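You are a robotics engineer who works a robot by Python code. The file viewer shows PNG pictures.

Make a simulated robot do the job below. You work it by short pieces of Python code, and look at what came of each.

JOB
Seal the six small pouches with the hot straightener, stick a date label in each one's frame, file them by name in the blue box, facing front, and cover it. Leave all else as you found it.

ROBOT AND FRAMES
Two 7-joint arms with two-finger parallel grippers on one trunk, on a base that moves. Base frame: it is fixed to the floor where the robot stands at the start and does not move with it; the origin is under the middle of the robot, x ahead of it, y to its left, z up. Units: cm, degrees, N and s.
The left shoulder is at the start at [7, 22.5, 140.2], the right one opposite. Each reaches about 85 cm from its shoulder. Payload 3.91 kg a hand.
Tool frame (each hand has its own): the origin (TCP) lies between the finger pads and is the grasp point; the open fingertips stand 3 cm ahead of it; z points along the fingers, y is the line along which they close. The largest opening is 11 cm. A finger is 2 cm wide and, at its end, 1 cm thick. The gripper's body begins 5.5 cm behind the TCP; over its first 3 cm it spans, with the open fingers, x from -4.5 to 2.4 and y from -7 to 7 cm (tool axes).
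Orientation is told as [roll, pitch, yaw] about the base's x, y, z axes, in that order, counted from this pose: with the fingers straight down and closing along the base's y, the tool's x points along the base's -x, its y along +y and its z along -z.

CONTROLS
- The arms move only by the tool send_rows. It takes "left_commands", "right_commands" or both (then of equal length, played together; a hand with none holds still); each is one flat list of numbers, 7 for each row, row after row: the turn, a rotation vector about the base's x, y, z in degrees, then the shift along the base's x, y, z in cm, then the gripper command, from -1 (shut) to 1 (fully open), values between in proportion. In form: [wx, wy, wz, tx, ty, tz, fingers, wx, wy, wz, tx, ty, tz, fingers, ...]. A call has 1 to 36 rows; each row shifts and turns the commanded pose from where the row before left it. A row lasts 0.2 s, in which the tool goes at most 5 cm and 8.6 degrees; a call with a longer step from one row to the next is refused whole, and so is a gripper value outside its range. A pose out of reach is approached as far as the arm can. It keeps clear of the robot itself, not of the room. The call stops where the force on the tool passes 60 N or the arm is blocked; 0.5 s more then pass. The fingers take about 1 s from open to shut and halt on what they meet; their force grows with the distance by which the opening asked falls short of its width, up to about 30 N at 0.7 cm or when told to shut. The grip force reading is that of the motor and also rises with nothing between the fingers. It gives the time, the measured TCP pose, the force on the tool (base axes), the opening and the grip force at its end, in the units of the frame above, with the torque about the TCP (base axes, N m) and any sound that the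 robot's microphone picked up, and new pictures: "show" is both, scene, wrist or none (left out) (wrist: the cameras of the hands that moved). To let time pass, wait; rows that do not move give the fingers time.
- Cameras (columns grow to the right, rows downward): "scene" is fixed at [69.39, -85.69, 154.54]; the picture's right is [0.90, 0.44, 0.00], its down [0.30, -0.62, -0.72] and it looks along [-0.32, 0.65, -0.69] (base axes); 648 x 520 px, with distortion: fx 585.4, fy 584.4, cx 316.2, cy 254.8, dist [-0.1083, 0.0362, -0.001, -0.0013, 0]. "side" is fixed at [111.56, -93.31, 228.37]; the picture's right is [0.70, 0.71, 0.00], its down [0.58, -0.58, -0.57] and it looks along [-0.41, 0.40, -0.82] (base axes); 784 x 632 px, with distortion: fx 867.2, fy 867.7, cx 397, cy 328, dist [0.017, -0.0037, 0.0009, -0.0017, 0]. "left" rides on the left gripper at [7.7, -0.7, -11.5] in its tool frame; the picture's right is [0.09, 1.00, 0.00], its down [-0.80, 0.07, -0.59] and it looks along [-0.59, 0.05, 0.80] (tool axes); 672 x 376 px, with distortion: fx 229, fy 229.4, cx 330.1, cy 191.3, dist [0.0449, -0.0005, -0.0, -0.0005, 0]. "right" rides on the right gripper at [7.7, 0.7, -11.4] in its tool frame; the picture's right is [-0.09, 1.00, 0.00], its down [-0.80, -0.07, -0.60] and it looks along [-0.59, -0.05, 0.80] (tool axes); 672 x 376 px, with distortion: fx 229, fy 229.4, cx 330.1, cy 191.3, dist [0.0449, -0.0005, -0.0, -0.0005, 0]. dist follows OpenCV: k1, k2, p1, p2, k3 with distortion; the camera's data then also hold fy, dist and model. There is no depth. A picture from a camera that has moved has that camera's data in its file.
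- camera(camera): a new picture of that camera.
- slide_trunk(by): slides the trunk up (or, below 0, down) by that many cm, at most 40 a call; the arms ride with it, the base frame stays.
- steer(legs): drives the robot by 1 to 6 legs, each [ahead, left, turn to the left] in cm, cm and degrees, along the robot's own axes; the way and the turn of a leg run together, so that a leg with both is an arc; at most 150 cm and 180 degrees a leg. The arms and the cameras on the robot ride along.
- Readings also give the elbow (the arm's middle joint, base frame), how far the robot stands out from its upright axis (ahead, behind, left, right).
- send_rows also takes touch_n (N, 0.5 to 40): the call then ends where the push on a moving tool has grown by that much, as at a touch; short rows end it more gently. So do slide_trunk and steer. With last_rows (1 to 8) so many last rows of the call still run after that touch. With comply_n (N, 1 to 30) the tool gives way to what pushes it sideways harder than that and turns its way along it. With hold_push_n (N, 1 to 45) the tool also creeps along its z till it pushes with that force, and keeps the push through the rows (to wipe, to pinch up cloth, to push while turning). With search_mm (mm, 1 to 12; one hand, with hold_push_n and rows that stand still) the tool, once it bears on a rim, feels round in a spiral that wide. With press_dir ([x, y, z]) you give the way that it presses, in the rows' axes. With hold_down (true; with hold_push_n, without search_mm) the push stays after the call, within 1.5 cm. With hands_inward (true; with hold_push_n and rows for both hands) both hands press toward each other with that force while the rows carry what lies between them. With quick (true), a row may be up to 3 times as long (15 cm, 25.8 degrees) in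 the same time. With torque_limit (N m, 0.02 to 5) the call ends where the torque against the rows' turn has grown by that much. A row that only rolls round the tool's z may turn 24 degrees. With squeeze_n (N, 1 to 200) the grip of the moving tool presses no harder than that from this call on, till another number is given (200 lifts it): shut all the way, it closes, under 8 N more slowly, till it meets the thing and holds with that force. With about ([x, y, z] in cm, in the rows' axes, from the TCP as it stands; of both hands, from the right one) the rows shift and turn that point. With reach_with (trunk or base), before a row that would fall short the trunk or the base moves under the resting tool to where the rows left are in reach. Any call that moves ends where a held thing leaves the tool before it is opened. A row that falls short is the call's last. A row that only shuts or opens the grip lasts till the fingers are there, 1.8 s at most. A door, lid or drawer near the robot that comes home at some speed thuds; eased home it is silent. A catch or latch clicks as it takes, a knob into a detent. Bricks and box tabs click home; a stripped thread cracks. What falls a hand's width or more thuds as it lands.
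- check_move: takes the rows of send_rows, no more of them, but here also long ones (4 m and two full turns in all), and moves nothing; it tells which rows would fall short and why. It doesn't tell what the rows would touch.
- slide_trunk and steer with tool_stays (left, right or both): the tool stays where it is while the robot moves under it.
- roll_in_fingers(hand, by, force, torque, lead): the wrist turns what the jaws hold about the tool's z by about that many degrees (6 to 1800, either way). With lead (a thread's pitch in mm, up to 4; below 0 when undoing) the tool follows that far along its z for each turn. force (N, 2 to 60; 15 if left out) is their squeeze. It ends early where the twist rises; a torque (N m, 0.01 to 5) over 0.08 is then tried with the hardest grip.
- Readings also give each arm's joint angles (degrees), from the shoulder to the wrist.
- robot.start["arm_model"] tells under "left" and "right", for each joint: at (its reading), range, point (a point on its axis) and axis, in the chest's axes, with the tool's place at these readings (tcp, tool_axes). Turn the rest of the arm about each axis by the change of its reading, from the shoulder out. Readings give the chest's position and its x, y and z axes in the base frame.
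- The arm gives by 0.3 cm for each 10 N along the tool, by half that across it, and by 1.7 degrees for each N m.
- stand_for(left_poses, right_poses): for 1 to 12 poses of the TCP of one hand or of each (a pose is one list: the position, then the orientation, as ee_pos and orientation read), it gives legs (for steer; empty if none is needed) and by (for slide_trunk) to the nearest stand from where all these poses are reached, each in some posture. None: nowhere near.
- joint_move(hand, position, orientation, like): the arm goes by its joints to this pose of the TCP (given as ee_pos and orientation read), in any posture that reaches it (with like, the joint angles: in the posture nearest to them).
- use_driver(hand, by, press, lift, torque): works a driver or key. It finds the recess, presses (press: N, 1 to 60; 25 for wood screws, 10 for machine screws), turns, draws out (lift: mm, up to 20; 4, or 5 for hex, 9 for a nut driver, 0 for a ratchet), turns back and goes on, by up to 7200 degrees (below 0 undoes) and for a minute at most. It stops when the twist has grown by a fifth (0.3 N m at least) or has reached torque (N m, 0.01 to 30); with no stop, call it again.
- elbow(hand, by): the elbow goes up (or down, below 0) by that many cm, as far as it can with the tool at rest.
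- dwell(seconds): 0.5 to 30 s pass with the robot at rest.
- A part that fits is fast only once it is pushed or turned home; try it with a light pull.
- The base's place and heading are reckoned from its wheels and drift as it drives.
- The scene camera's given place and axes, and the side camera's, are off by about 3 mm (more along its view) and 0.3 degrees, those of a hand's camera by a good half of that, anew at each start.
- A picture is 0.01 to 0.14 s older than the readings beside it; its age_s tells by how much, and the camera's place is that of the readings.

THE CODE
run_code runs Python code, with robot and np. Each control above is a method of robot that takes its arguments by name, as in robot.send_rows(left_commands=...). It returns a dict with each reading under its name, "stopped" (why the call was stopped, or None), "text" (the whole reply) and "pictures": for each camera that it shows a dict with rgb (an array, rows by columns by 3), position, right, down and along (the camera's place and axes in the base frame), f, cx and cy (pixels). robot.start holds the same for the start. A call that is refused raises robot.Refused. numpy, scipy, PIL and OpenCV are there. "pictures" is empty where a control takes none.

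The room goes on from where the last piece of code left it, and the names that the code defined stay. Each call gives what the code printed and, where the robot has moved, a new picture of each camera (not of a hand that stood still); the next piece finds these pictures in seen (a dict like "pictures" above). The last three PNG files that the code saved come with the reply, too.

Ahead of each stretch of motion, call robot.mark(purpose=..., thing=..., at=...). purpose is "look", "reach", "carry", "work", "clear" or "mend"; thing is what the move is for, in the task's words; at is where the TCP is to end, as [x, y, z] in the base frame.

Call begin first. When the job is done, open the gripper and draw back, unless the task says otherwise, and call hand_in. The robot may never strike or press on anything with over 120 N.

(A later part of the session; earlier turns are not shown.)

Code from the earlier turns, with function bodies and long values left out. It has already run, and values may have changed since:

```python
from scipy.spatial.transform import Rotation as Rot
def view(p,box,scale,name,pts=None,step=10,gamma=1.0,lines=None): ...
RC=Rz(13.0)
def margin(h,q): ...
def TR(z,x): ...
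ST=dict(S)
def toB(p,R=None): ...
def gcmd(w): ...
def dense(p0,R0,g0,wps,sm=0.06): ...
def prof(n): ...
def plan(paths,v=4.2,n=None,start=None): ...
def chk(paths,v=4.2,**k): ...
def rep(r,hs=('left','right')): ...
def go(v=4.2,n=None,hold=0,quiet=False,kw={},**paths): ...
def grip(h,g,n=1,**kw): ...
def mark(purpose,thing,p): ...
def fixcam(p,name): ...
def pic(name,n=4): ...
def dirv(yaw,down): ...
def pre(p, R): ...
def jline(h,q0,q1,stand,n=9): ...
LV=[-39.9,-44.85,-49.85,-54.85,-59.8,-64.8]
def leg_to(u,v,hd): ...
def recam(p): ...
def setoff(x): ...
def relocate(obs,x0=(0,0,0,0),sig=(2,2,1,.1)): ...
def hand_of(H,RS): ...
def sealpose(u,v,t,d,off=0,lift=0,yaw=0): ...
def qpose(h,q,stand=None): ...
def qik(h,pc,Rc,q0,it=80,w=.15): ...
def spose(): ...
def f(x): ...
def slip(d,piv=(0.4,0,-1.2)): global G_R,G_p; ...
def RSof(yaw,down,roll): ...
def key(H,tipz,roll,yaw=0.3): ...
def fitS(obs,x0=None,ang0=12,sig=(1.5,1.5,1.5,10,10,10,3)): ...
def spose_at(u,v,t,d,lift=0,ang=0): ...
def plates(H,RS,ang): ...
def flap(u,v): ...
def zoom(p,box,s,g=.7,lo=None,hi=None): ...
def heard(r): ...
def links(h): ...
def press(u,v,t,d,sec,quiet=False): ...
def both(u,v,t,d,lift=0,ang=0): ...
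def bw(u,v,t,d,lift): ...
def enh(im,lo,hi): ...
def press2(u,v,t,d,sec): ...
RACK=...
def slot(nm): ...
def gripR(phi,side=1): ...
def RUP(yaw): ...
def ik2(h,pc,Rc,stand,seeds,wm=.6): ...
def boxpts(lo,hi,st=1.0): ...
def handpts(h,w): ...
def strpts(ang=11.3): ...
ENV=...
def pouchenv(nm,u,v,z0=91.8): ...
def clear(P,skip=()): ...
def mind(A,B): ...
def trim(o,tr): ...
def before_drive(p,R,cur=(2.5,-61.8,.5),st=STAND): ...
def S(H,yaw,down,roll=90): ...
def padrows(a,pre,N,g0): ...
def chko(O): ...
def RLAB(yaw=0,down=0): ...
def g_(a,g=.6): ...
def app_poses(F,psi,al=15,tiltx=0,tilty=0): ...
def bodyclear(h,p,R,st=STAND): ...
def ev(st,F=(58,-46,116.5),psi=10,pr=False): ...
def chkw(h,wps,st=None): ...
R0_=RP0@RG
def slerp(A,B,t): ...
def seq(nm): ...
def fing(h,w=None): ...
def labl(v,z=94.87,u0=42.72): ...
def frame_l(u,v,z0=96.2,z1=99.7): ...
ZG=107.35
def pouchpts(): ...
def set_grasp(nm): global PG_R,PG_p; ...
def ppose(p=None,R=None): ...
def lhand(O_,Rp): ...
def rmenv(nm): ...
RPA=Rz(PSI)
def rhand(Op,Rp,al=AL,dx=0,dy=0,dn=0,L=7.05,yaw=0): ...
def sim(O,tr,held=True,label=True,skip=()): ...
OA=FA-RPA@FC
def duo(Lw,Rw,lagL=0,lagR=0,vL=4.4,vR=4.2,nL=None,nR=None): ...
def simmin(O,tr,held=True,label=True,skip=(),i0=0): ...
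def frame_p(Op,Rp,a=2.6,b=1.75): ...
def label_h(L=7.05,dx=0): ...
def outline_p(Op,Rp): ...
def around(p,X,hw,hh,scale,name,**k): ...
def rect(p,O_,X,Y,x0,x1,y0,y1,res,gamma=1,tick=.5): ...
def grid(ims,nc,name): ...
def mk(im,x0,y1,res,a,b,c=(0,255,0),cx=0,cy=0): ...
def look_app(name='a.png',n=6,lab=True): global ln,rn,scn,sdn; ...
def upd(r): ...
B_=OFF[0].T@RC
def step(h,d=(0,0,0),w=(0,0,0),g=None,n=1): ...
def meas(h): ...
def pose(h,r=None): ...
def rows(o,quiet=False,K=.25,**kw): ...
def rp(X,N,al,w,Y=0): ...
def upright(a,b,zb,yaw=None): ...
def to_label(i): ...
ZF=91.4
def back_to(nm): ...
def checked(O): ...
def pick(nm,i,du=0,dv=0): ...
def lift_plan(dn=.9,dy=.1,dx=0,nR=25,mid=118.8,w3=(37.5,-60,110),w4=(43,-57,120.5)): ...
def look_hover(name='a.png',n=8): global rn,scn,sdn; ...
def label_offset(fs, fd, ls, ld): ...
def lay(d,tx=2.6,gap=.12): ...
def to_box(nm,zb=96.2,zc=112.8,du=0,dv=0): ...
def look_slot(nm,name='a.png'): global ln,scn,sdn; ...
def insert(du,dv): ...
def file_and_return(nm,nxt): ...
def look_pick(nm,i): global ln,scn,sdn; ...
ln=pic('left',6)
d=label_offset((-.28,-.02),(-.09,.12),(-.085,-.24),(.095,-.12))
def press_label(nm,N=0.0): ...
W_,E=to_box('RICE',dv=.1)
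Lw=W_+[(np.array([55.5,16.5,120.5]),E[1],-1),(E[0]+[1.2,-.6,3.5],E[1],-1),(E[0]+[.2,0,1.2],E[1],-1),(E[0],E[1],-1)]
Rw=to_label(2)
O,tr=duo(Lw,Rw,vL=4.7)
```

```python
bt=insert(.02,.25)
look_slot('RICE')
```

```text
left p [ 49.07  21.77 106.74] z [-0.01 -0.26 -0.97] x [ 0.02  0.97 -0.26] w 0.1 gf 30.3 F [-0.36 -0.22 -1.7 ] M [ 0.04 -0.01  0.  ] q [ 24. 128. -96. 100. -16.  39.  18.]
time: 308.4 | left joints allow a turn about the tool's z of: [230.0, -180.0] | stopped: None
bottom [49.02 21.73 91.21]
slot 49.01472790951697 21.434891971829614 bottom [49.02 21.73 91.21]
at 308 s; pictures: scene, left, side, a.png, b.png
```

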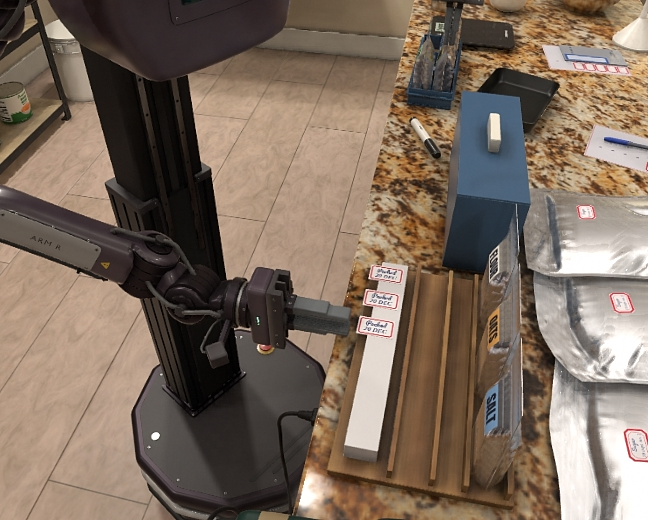

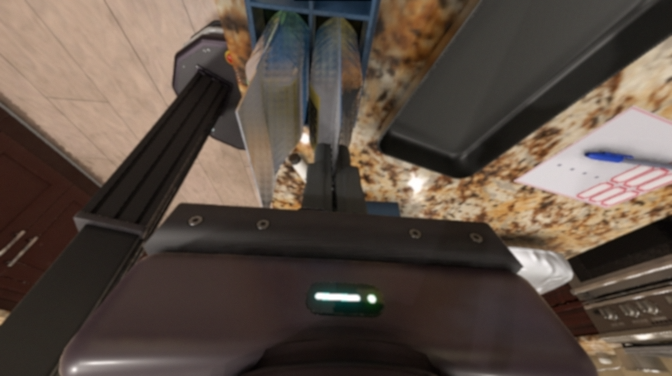

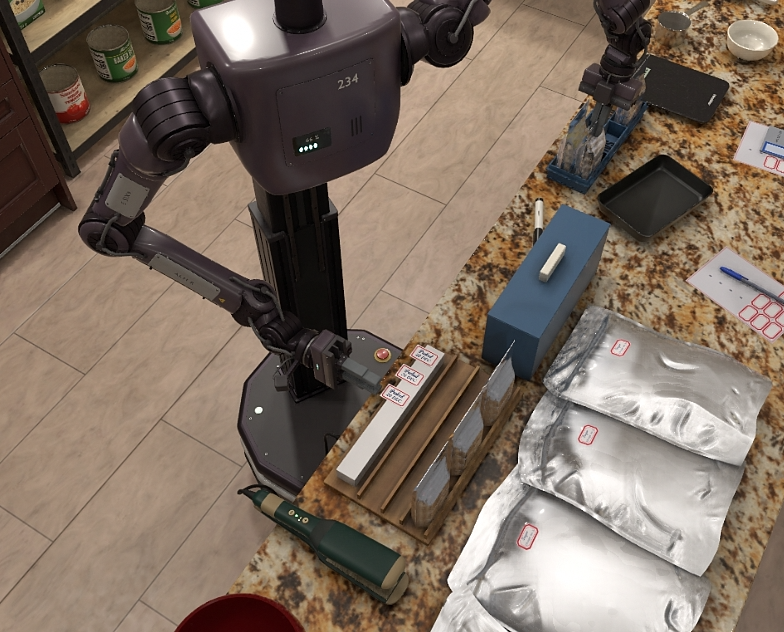

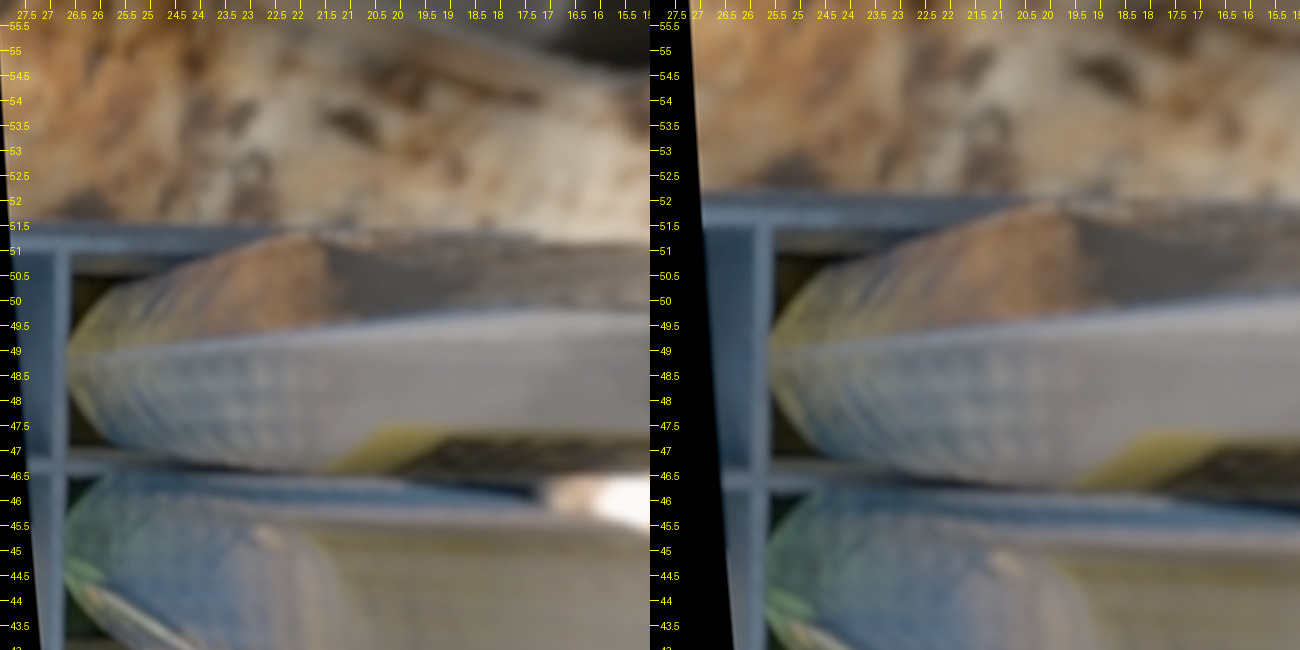

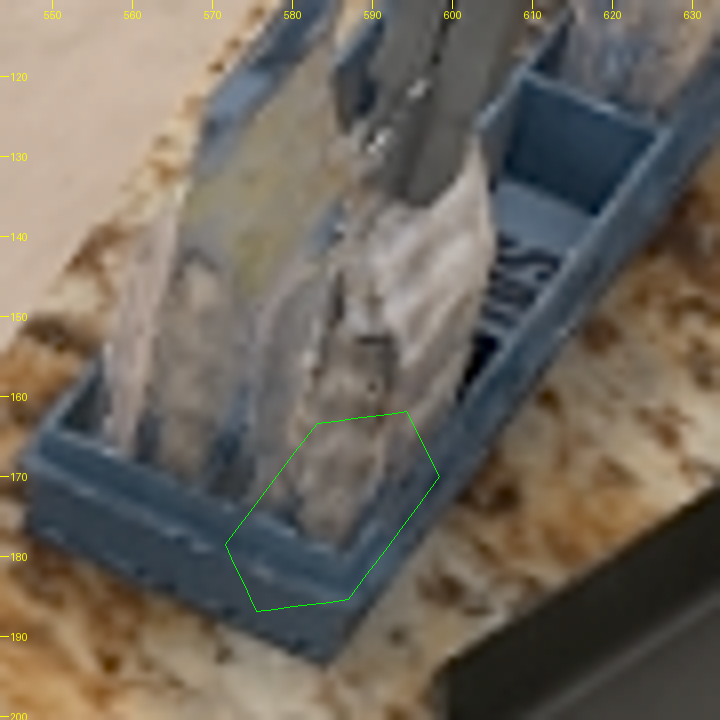

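```python
def tail_rows(p0,R0,wps,g):
    rw=[]
    for p,R in wps:
        rw.append(np.r_[np.degrees(Rot.from_matrix(R@R0.T).as_rotvec())@B_.T,(np.array(p)-p0)@B_.T,g]);p0,R0=np.array(p,float),R
    return np.array(rw)
def next_wps(nm):
    u,v=RACK[nm];A=lhand(OA,RPA)
    return [((u,v,ZG),R0_),((u,v+.5,ZG+8),slerp(R0_,A[1],.15)),(((u+54.5)/2,(v-41)/2,118.8),slerp(R0_,A[1],.6)),A,(np.array([61,-27,120.5]),slerp(A[1],R0_,.2)),(np.array([64,-12,124]),slerp(A[1],R0_,.5))]
def ret_plan(nxt,uo=62,z=116.5,extra=None):
    p,R=pose('left');u,v=RACK[nxt];g=gcmd(2.6)
    Lw=[(p-4.6*R[:,2],R,g),(np.array([(p[0]+uo-4)/2,p[1]-6,z-1]),R0_,g),(np.array([uo-1.5,2,z]),R0_,g),(np.array([uo,-16,z]),R0_,g),(np.array([(u+uo)/2,(v-16)/2,z-1]),R0_,g),(np.array([u+.05,v+3.2,113.6]),R0_,g),(np.array([u+.05,v+1.2,111.8]),R0_,g)]
    O,tr=plan({'left':Lw},4.8);O['left'][:,6]=g
    full=np.r_[O['left'],tail_rows(Lw[-1][0],R0_,next_wps(nxt),g)]
    txt=robot.check_move(left_commands=[float(x) for x in full.ravel()])['text'];print(nxt,uo,z,len(O['left']),txt[:200])
    return O,tr,Lw,txt.startswith('every')
pouchenv('RICE',49.0,21.45,ZF)
for uo,z in((62,116.5),(62,114),(66,114.5)):
    O,tr,Lw,ok=ret_plan('SALT',uo,z)
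    if ok: break
simmin(O,tr,held=False,label=False)
```

```text
SALT 62 116.5 23 every row is in reach
left [0.7, 1.1, 1.1, 2.9, 4.6, 7.1, 10.9, 10.2, 8.7, 8.3, 7.1, 5.8, 5.8, 5.9, 8.1, 6.2, 4.7, 4.4, 4.2, 4.0, 3.6, 3.0, 2.1, 1.4] (0.7, 'RICE_w')
right [1.7, 1.7, 1.7, 1.7, 1.7, 1.7, 1.7, 1.7, 1.7, 1.7, 1.7, 1.7, 1.7, 1.7, 1.7, 1.7, 1.7, 1.7, 1.7, 1.7, 1.7, 1.7, 1.7, 1.7] (1.7, 'board')
LR [67.3, 68.0, 69.0, 68.0, 65.4, 62.6, 59.9, 57.2, 53.7, 49.8, 45.9, 42.2, 38.5, 35.0, 31.7, 28.7, 26.2, 24.3, 23.1, 22.5, 22.5, 23.0, 23.3, 23.2]
at 308 s; pictures: scene, side
```

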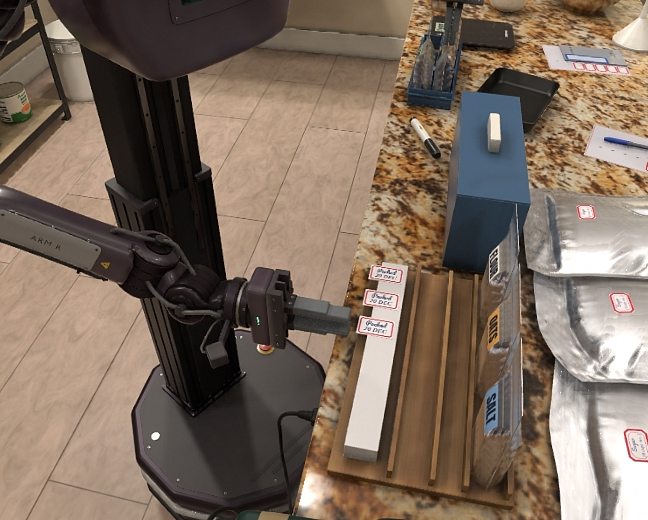

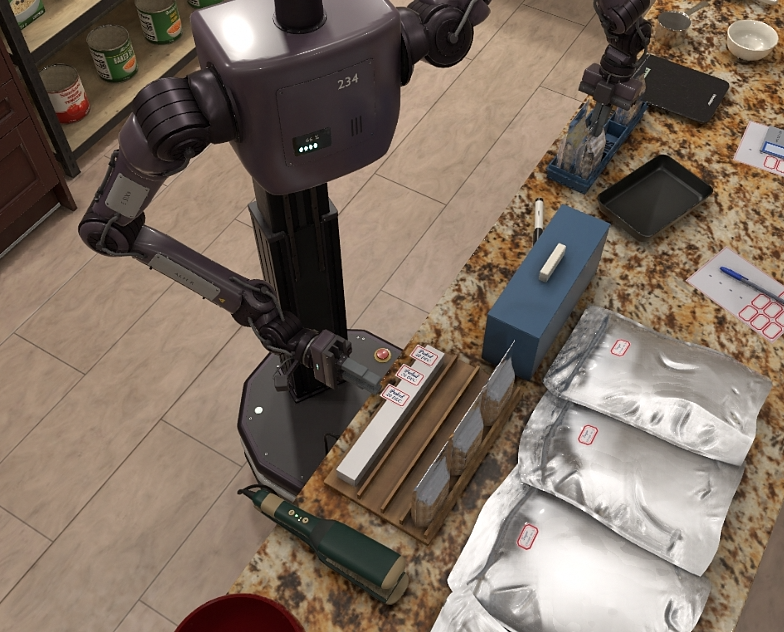

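```python
def do_return(nm,nxt,O,Lw):
    mark('clear','%s pouch, filed'%nm,Lw[0][0])
    r=grip('left',gcmd(2.0),2,quiet=True)
    mark('reach','%s pouch and a date label'%nxt,(*RACK[nxt],ZG))
    return rows(O)
r=do_return('RICE','SALT',O,Lw);look_pick('SALT',2)
```

```text
left p [ 60.56 -62.26 111.79] z [-0.   -0.26 -0.97] x [ 0.    0.97 -0.26] w 2.59 gf 0.1 F [-0.71  0.47  0.6 ] M [-0.01 -0.03  0.  ] q [  93.   -1. -102.   53.  -66.   11.   86.]
time: 316.3 | left joints allow a turn about the tool's z of: [290.0, -100.0] | stopped: None
at 316 s; pictures: scene, left, side, a.png, b.png
```

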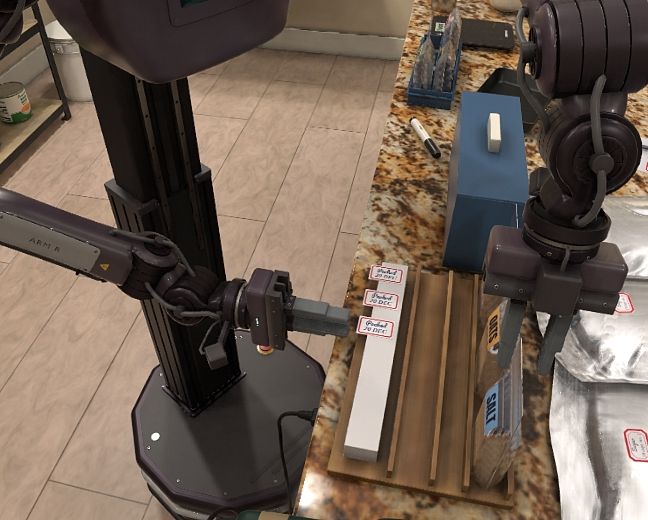

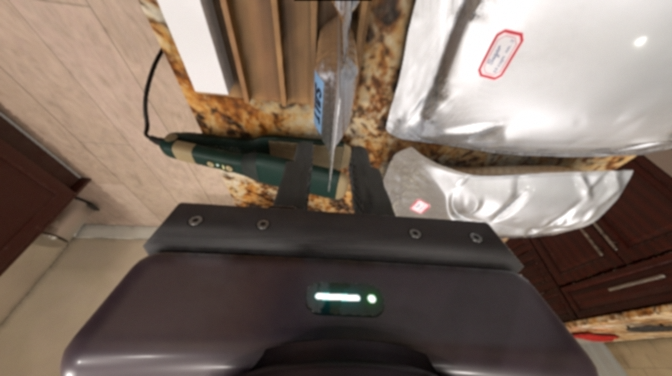

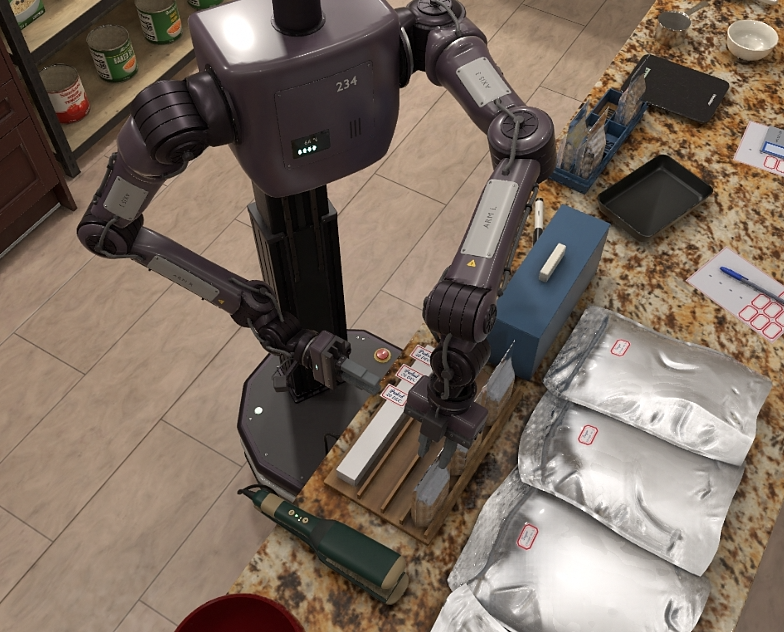

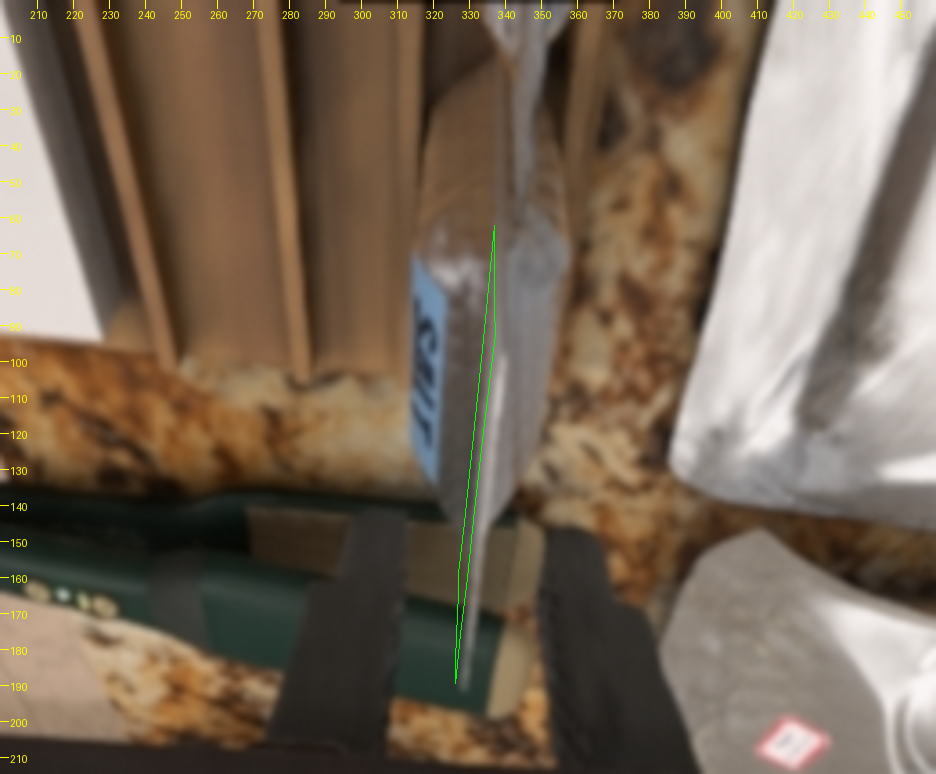

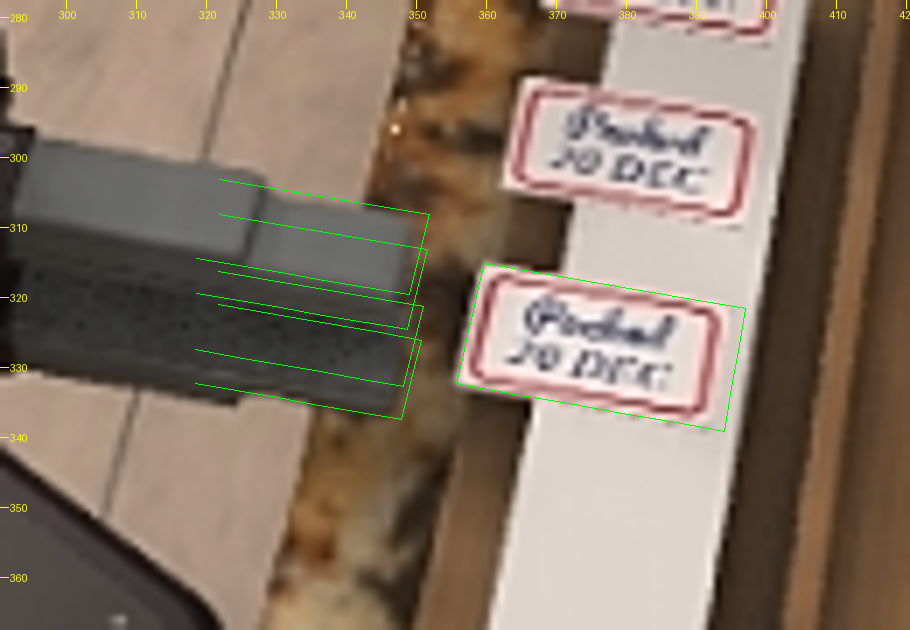

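```python
pick('SALT',2,du=.12)
ln=pic('left',6);scn=pic('scene',6)
view(ln,(200,0,460,215),3.6,'b.png',lines=[flap(*RACK['SALT'])])
around(scn,(43.5,LV[2],95),65,45,7,'c.png',lines=[labl(LV[2])])
O=lift_plan(dx=.15,w3=(37.8,-56,110));checked(O)
```

```text
left p [ 60.62 -63.42 107.37] z [-0.   -0.26 -0.97] x [-0.    0.97 -0.26] w 0.09 gf 29.8 F [ 0.85 -0.3   0.4 ] M [ 0.02 -0.07  0.01] q [  88.   -6. -105.   44.  -63.   12.   83.]
right p [ 40.7  -50.    94.89] z [1. 0. 0.] x [ 0. -1. -0.] w 0.0 gf 26.7 F [-0.39  0.09  0.6 ] M [ 0.02 -0.01  0.05] q [-20.  28. -46.  94.  25.  26. -75.]
time: 319.1 | left joints allow a turn about the tool's z of: [290.0, -150.0] | right joints allow a turn about the tool's z of: [240.0, -120.0] | stopped: None
[-0.03 -0.53  0.  ]
P [-0.2, 0.1, 1.9, 2.2, 2.6, 3.2, 3.8, 4.4, 4.5, 4.7, 5.3, 5.8, 6.1, 6.4, 6.5, 6.5, 6.4, 6.3, 6.2, 6.1, 6.1, 6.1, 6.1, 6.1, 6.1, 6.1] (-0.2, 'rails')
left [5.0, 5.5, 6.1, 6.7, 7.3, 7.7, 7.8, 7.7, 7.6, 7.6, 7.8, 8.3, 8.1, 7.8, 7.6, 7.4, 6.9, 6.2, 6.0, 6.2, 5.5, 5.2, 5.2, 5.2, 5.2, 5.2] (5.0, 'OATS_f')
right [0.0, 0.6, 1.2, 2.7, 4.2, 6.0, 7.6, 8.9, 10.3, 11.6, 11.5, 12.3, 13.4, 14.7, 15.5, 15.5, 15.4, 15.2, 14.7, 14.2, 13.7, 13.1, 12.5, 11.6, 11.0, 10.6] (0.0, 'ledge')
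LR [14.2, 14.3, 14.6, 15.1, 15.9, 15.9, 15.0, 13.7, 12.1, 10.5, 9.0, 7.8, 6.7, 5.7, 4.8, 4.2, 3.9, 3.6, 3.0, 2.5, 2.3, 2.3, 2.2, 1.7, 1.2, 0.8]
25 every row is in reach
at 319 s; pictures: scene, right, left, side, b.png, c.png
```

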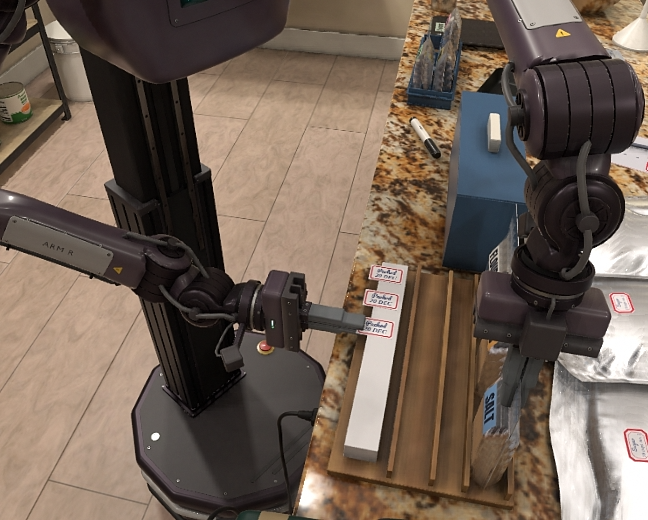

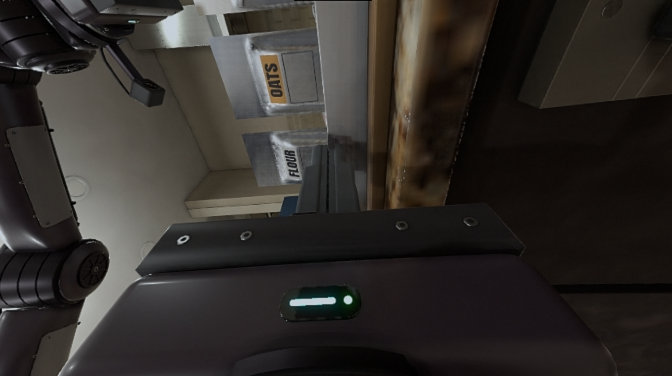

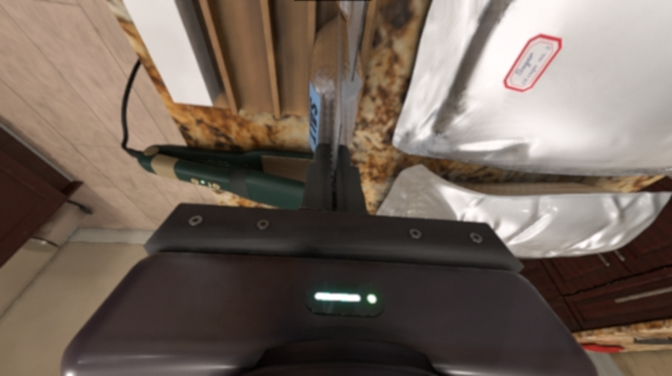

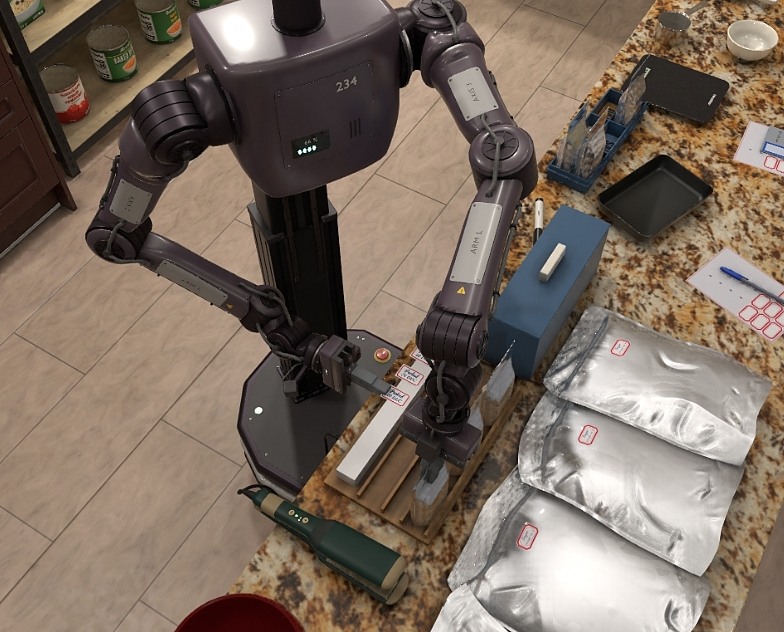

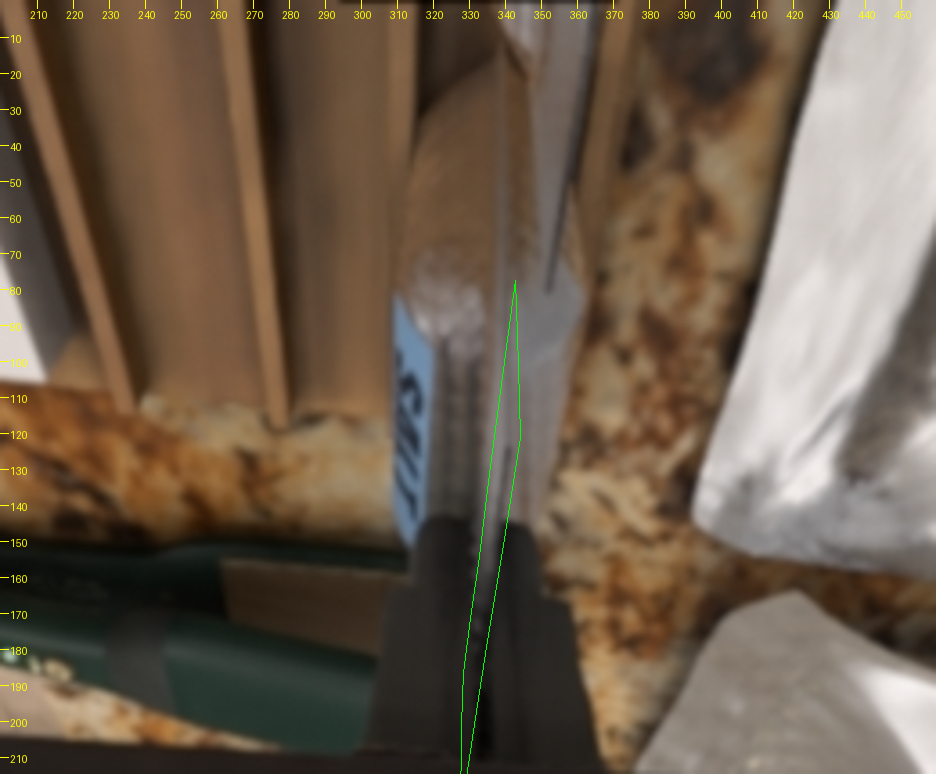

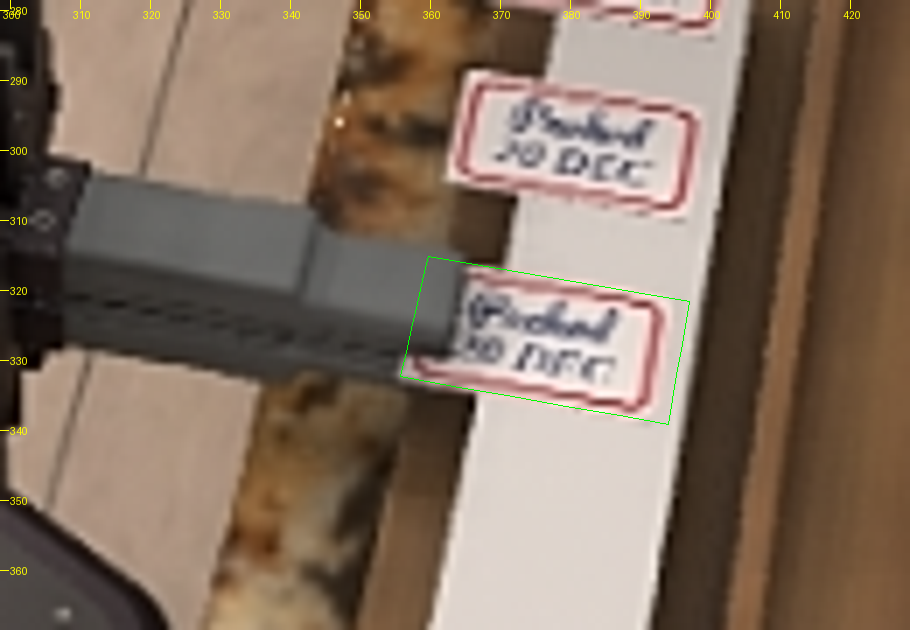

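```python
mark('carry','SALT pouch, face up, and its date label',lhand(OA,RPA)[0])
r=rows(O);look_hover()
```

```text
left p [ 54.48 -40.81 115.84] z [ 0.45 -0.89 -0.  ] x [-0.89 -0.45 -0.  ] w 0.09 gf 29.7 F [-0.37  0.19 -4.2 ] M [0.27 0.05 0.01] q [ 18.  64. -73. 128.  38.  -7. 129.]
right p [ 52.84 -50.68 121.18] z [ 0.91  0.19 -0.38] x [ 0.21 -0.98 -0.  ] w 0.0 gf 26.9 F [-0.61  0.04  0.1 ] M [-0.02 -0.01  0.02] q [ 21.  39. -38. 129. -28. -41. -31.]
time: 325.2 | left joints allow a turn about the tool's z of: [300.0, -40.0] | right joints allow a turn about the tool's z of: [170.0, -160.0] | stopped: None
label far edge in frame coords [2.66 0.12 0.94] F [ 56.47 -50.02 117.67]
at 325 s; pictures: scene, right, left, side, a.png
```

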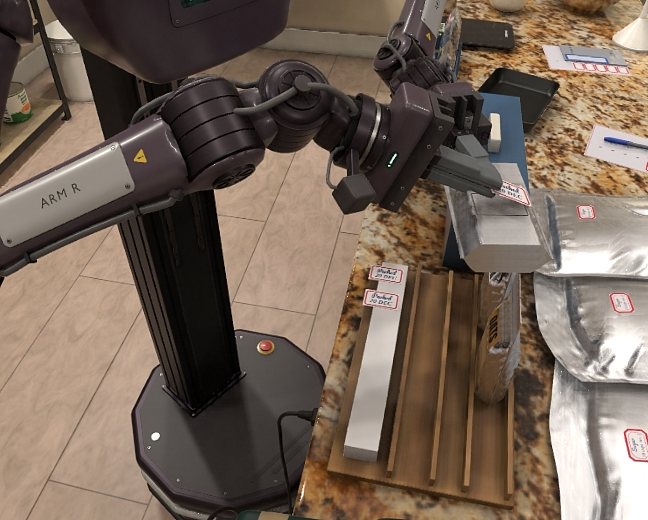

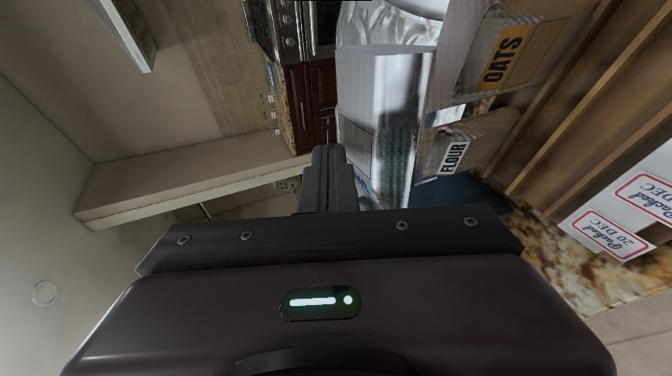

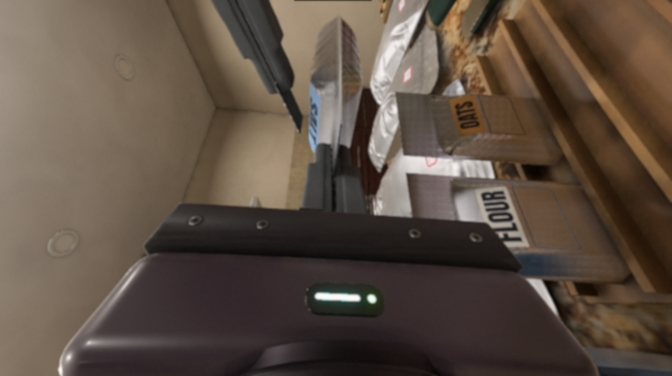

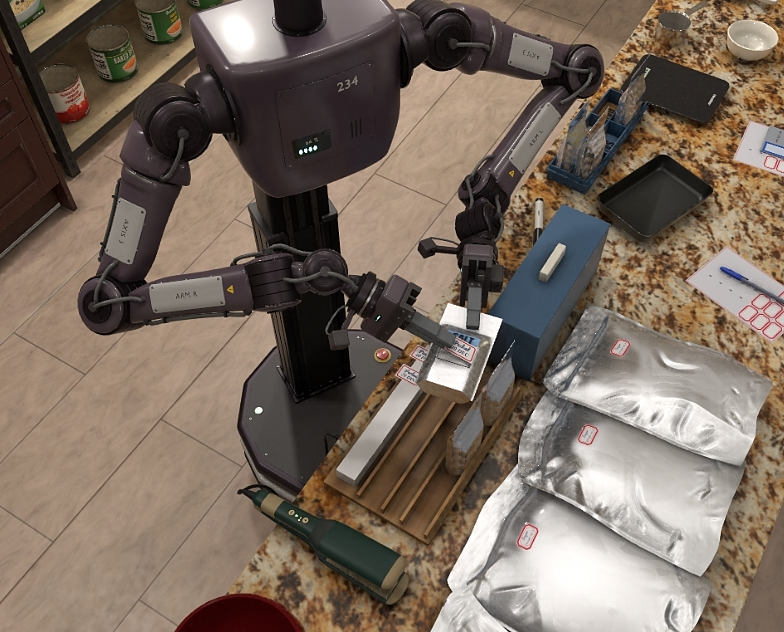

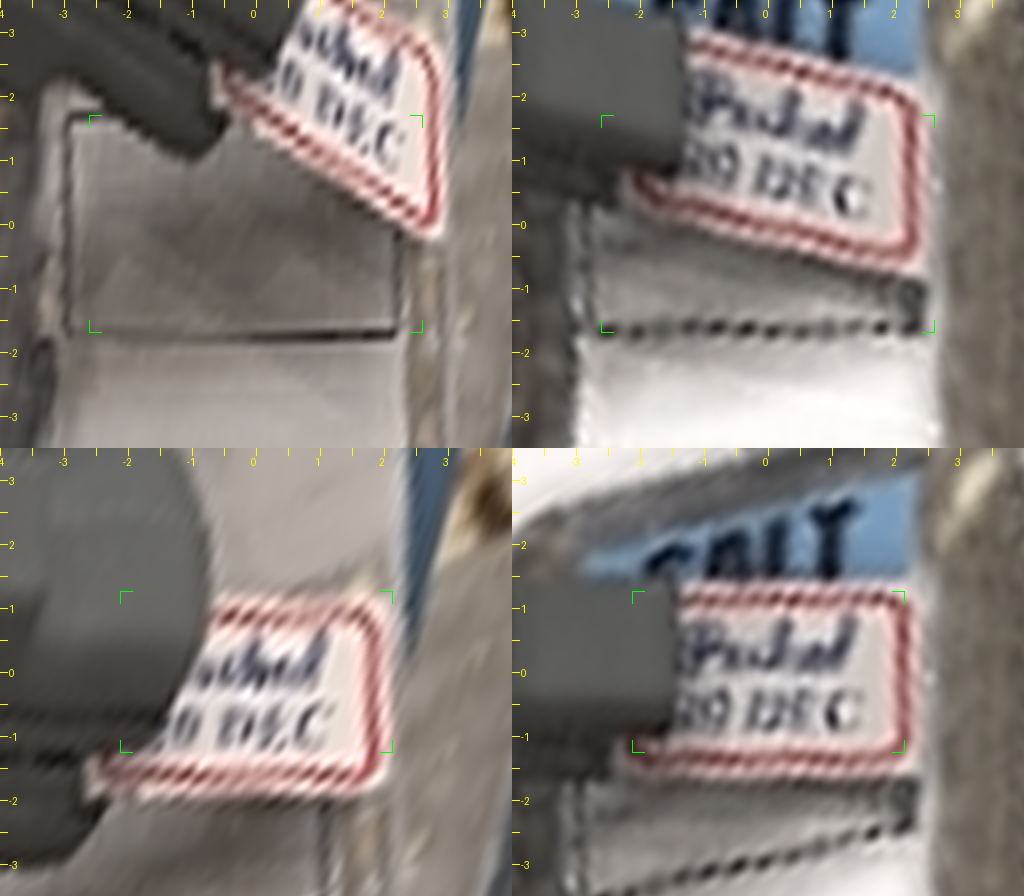

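```python
d=label_offset((-.375,-.05),(-.25,.05),(-.295,-.34),(0,-.11))
mark('work','stick a date label in the frame of the SALT pouch',pose('right')[0]+[0,0,-.7])
lay(d,tx=2.76)
```

```text
frame [-0.28  0.17 -0.18] label far edge rel. frame centre [2.89 0.03 0.87] [0.07, 0.04] [0.34, 0.22]
move [-0.13 -0.03 -0.75]
[0.04 0.19 0.2 ]
label far edge in frame coords [0.5  0.15 0.05] F [ 56.41 -50.05 117.63]
at 328 s; pictures: scene, right, side, a.png
```

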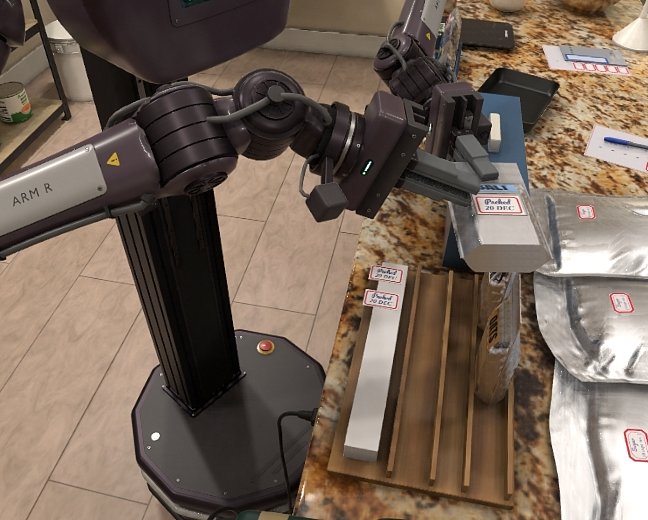

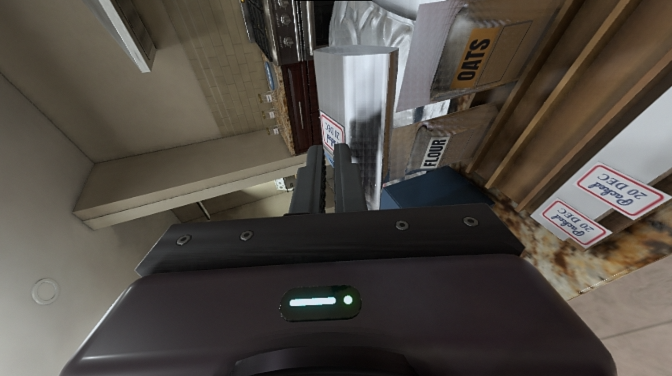

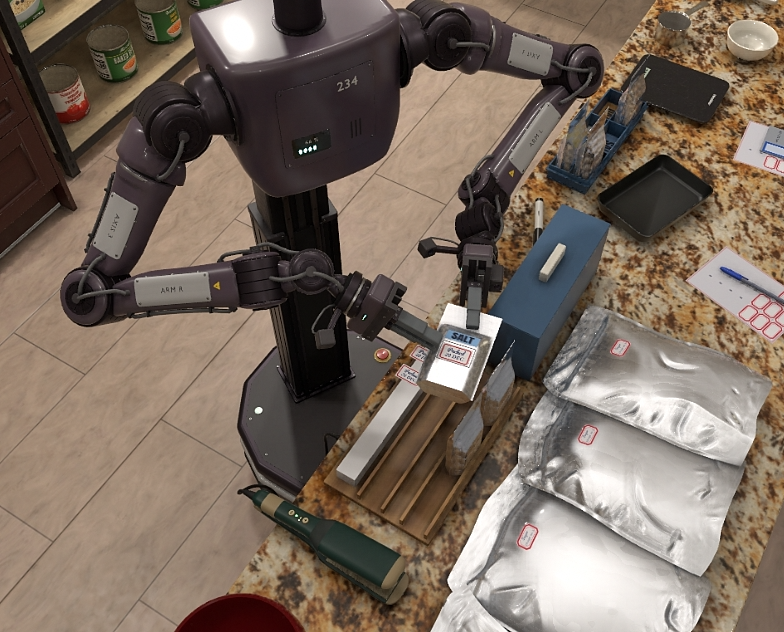

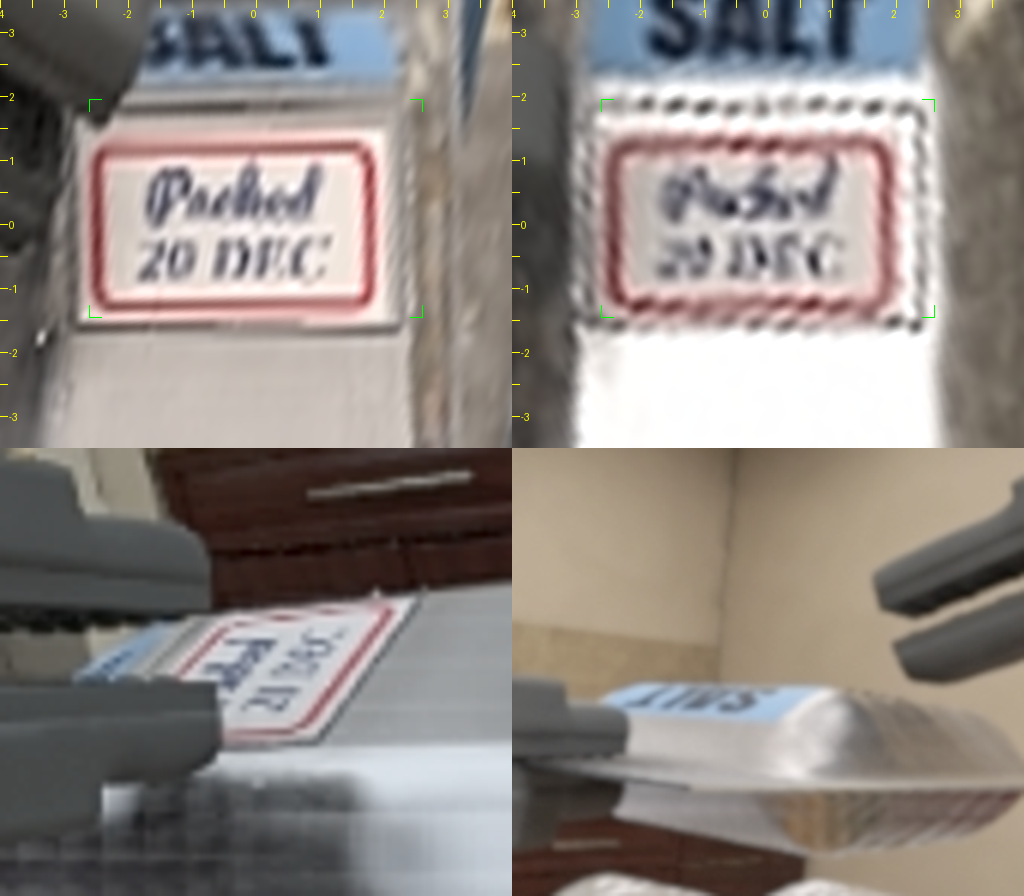

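```python
press_label('SALT',-.05)
ln=pic('left',12);view(ln,(305,0,375,45),14,'b.png',gamma=.8,step=5)
def to_slot(a,b,via):
    A=pose('left');E=upright(a,b,96.2)
    W_=[(np.array([61,-27,120.5]),slerp(A[1],R0_,.2),-1),(np.array([64,-12,124]),slerp(A[1],R0_,.5),-1),(np.array([62.5,4,124.5]),slerp(A[1],R0_,.82),-1)]
    return W_+[(np.array(x,float),E[1],-1) for x in via]+[(E[0],E[1],-1)]
Lw=to_slot(49.23,31.73,[(57.5,20,120.5),(53.5,30,115.5),(51,31.7,112.8)])
Rw=to_label(1);O,tr=duo(Lw,Rw,vL=4.7);simmin(O,tr,label=False);checked(O)
```

```text
squeeze 3.81 8.2 [ 0.7   0.35 -4.4 ] [ 0.35  0.08 -0.02] []
label far edge in frame coords [-2.65  0.06 -1.75] F [ 56.38 -50.05 117.59]
P [6.0, 6.2, 6.5, 6.8, 6.8, 6.6, 6.1, 6.9, 7.7, 5.6, 3.7, 2.9, 3.5, 4.2, 3.9, 4.7, 5.4, 8.1, 6.7, 5.4, 3.6, 1.5, 0.9, 0.4, 0.4] (0.4, 'SUGAR')
left [5.1, 5.6, 6.4, 6.3, 7.1, 8.1, 9.7, 11.6, 13.9, 14.4, 14.5, 15.0, 16.1, 16.2, 16.3, 17.2, 18.4, 16.2, 13.7, 11.8, 9.7, 7.6, 5.6, 4.6, 4.3] (4.3, 'RICE_f')
right [11.1, 12.0, 13.8, 15.7, 14.2, 11.5, 8.7, 6.2, 4.5, 2.8, 1.7, 1.7, 1.7, 1.7, 1.7, 1.7, 1.7, 1.7, 1.7, 1.7, 1.7, 1.7, 1.7, 1.7, 1.7] (1.7, 'board')
LR [2.6, 3.9, 6.6, 10.7, 14.4, 17.2, 20.0, 23.4, 26.9, 29.7, 32.4, 35.0, 37.1, 39.7, 42.7, 46.3, 50.5, 54.6, 58.3, 62.0, 65.2, 68.0, 69.6, 69.6, 69.4]
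24 every row is in reach
at 339 s; pictures: scene, right, side, d.png, b.png
```

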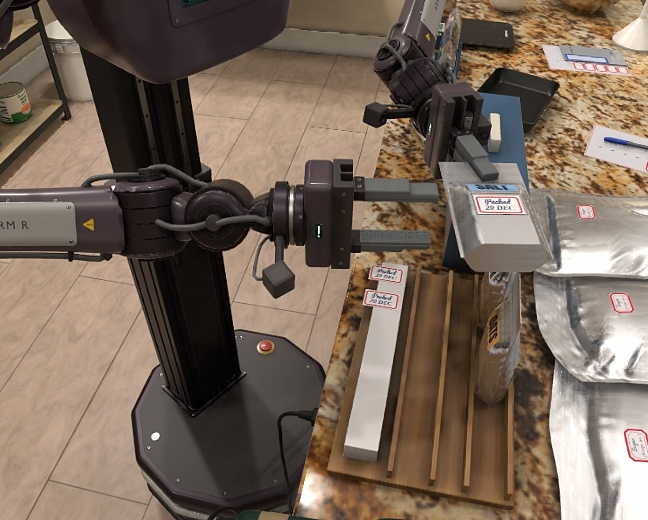

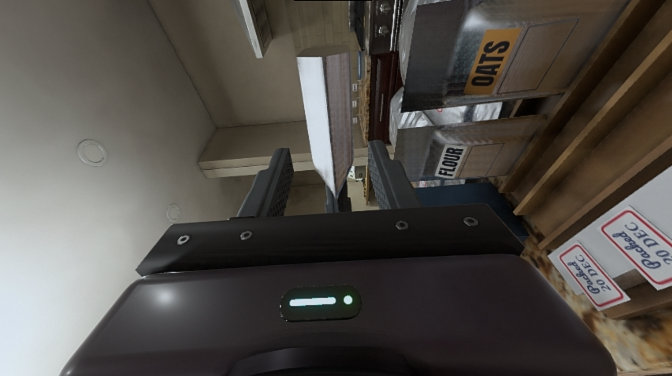

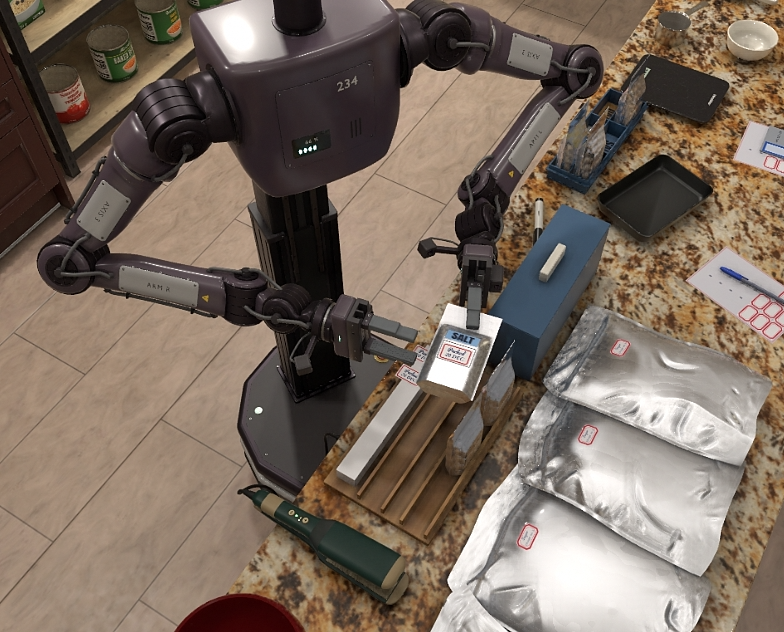

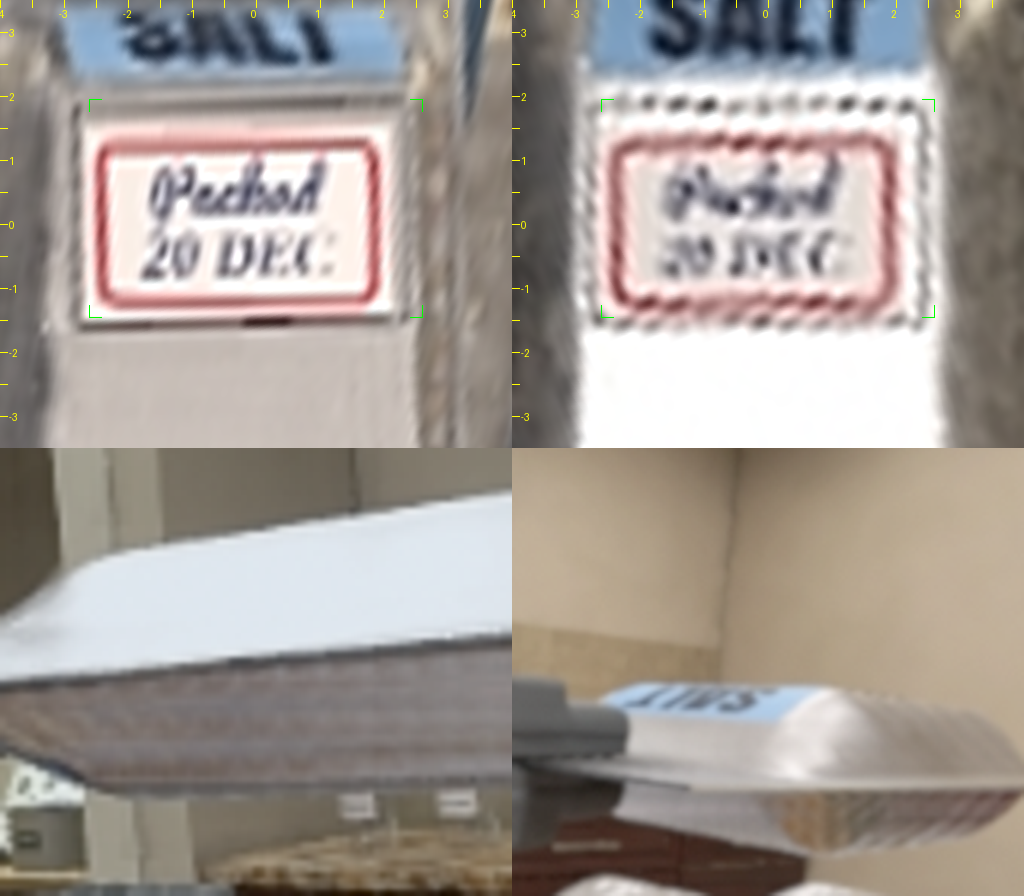

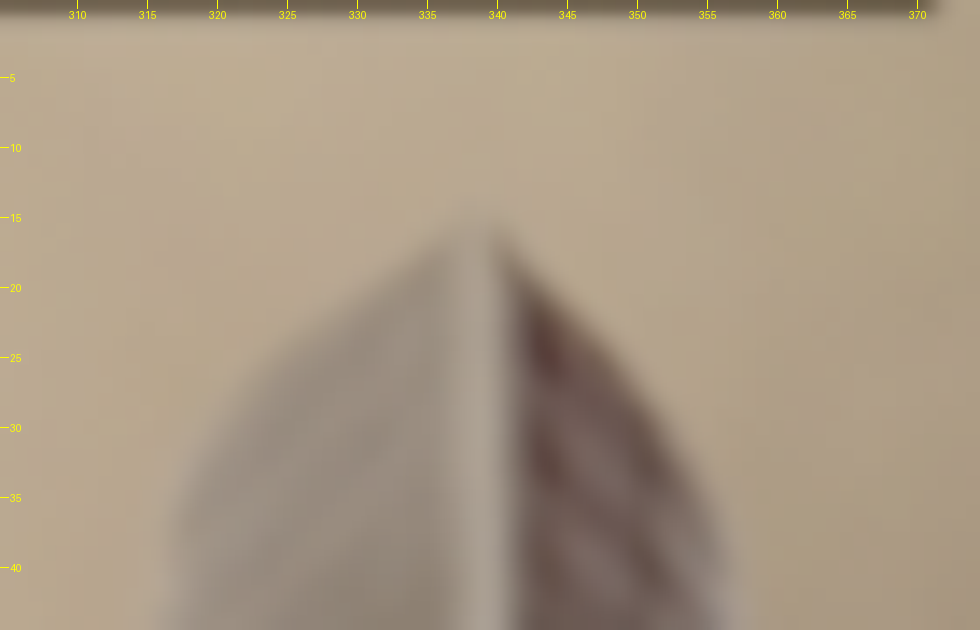

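```python
Lw=to_slot(49.23+1.0,31.8,[(57.5,20,120.5),(54,30,115.5),(51.8,31.8,112.6)])
O,tr=duo(Lw,Rw,vL=4.7)
if checked(O):
    mark('carry','SALT pouch to its slot in the blue box',upright(49.23,31.8,91.3)[0])
    r=rows(O);look_slot('SALT')
    view(ln,(250,0,450,150),5,'c.png',gamma=.7)
```

```text
24 every row is in reach
left p [ 50.24  31.82 111.79] z [-0.   -0.26 -0.97] x [ 0.02  0.97 -0.26] w 0.09 gf 30.1 F [-0.01  0.82 -3.7 ] M [0.02 0.01 0.03] q [   4.  123. -101.   79.   19.   56.   37.]
right p [ 38.64 -45.    94.86] z [ 1. -0.  0.] x [-0. -1.  0.] w 1.58 gf 0.1 F [ 0.39 -0.09  0.6 ] M [-0.04 -0.   -0.01] q [-21.  26. -53.  94.  32.  27. -77.]
time: 344.5 | left joints allow a turn about the tool's z of: [250.0, -200.0] | right joints allow a turn about the tool's z of: [250.0, -110.0] | stopped: None
slot 49.17969759798456 31.38352428998707 bottom [50.23 31.79 96.22]
at 344 s; pictures: scene, right, left, side, a.png, b.png, c.png
```

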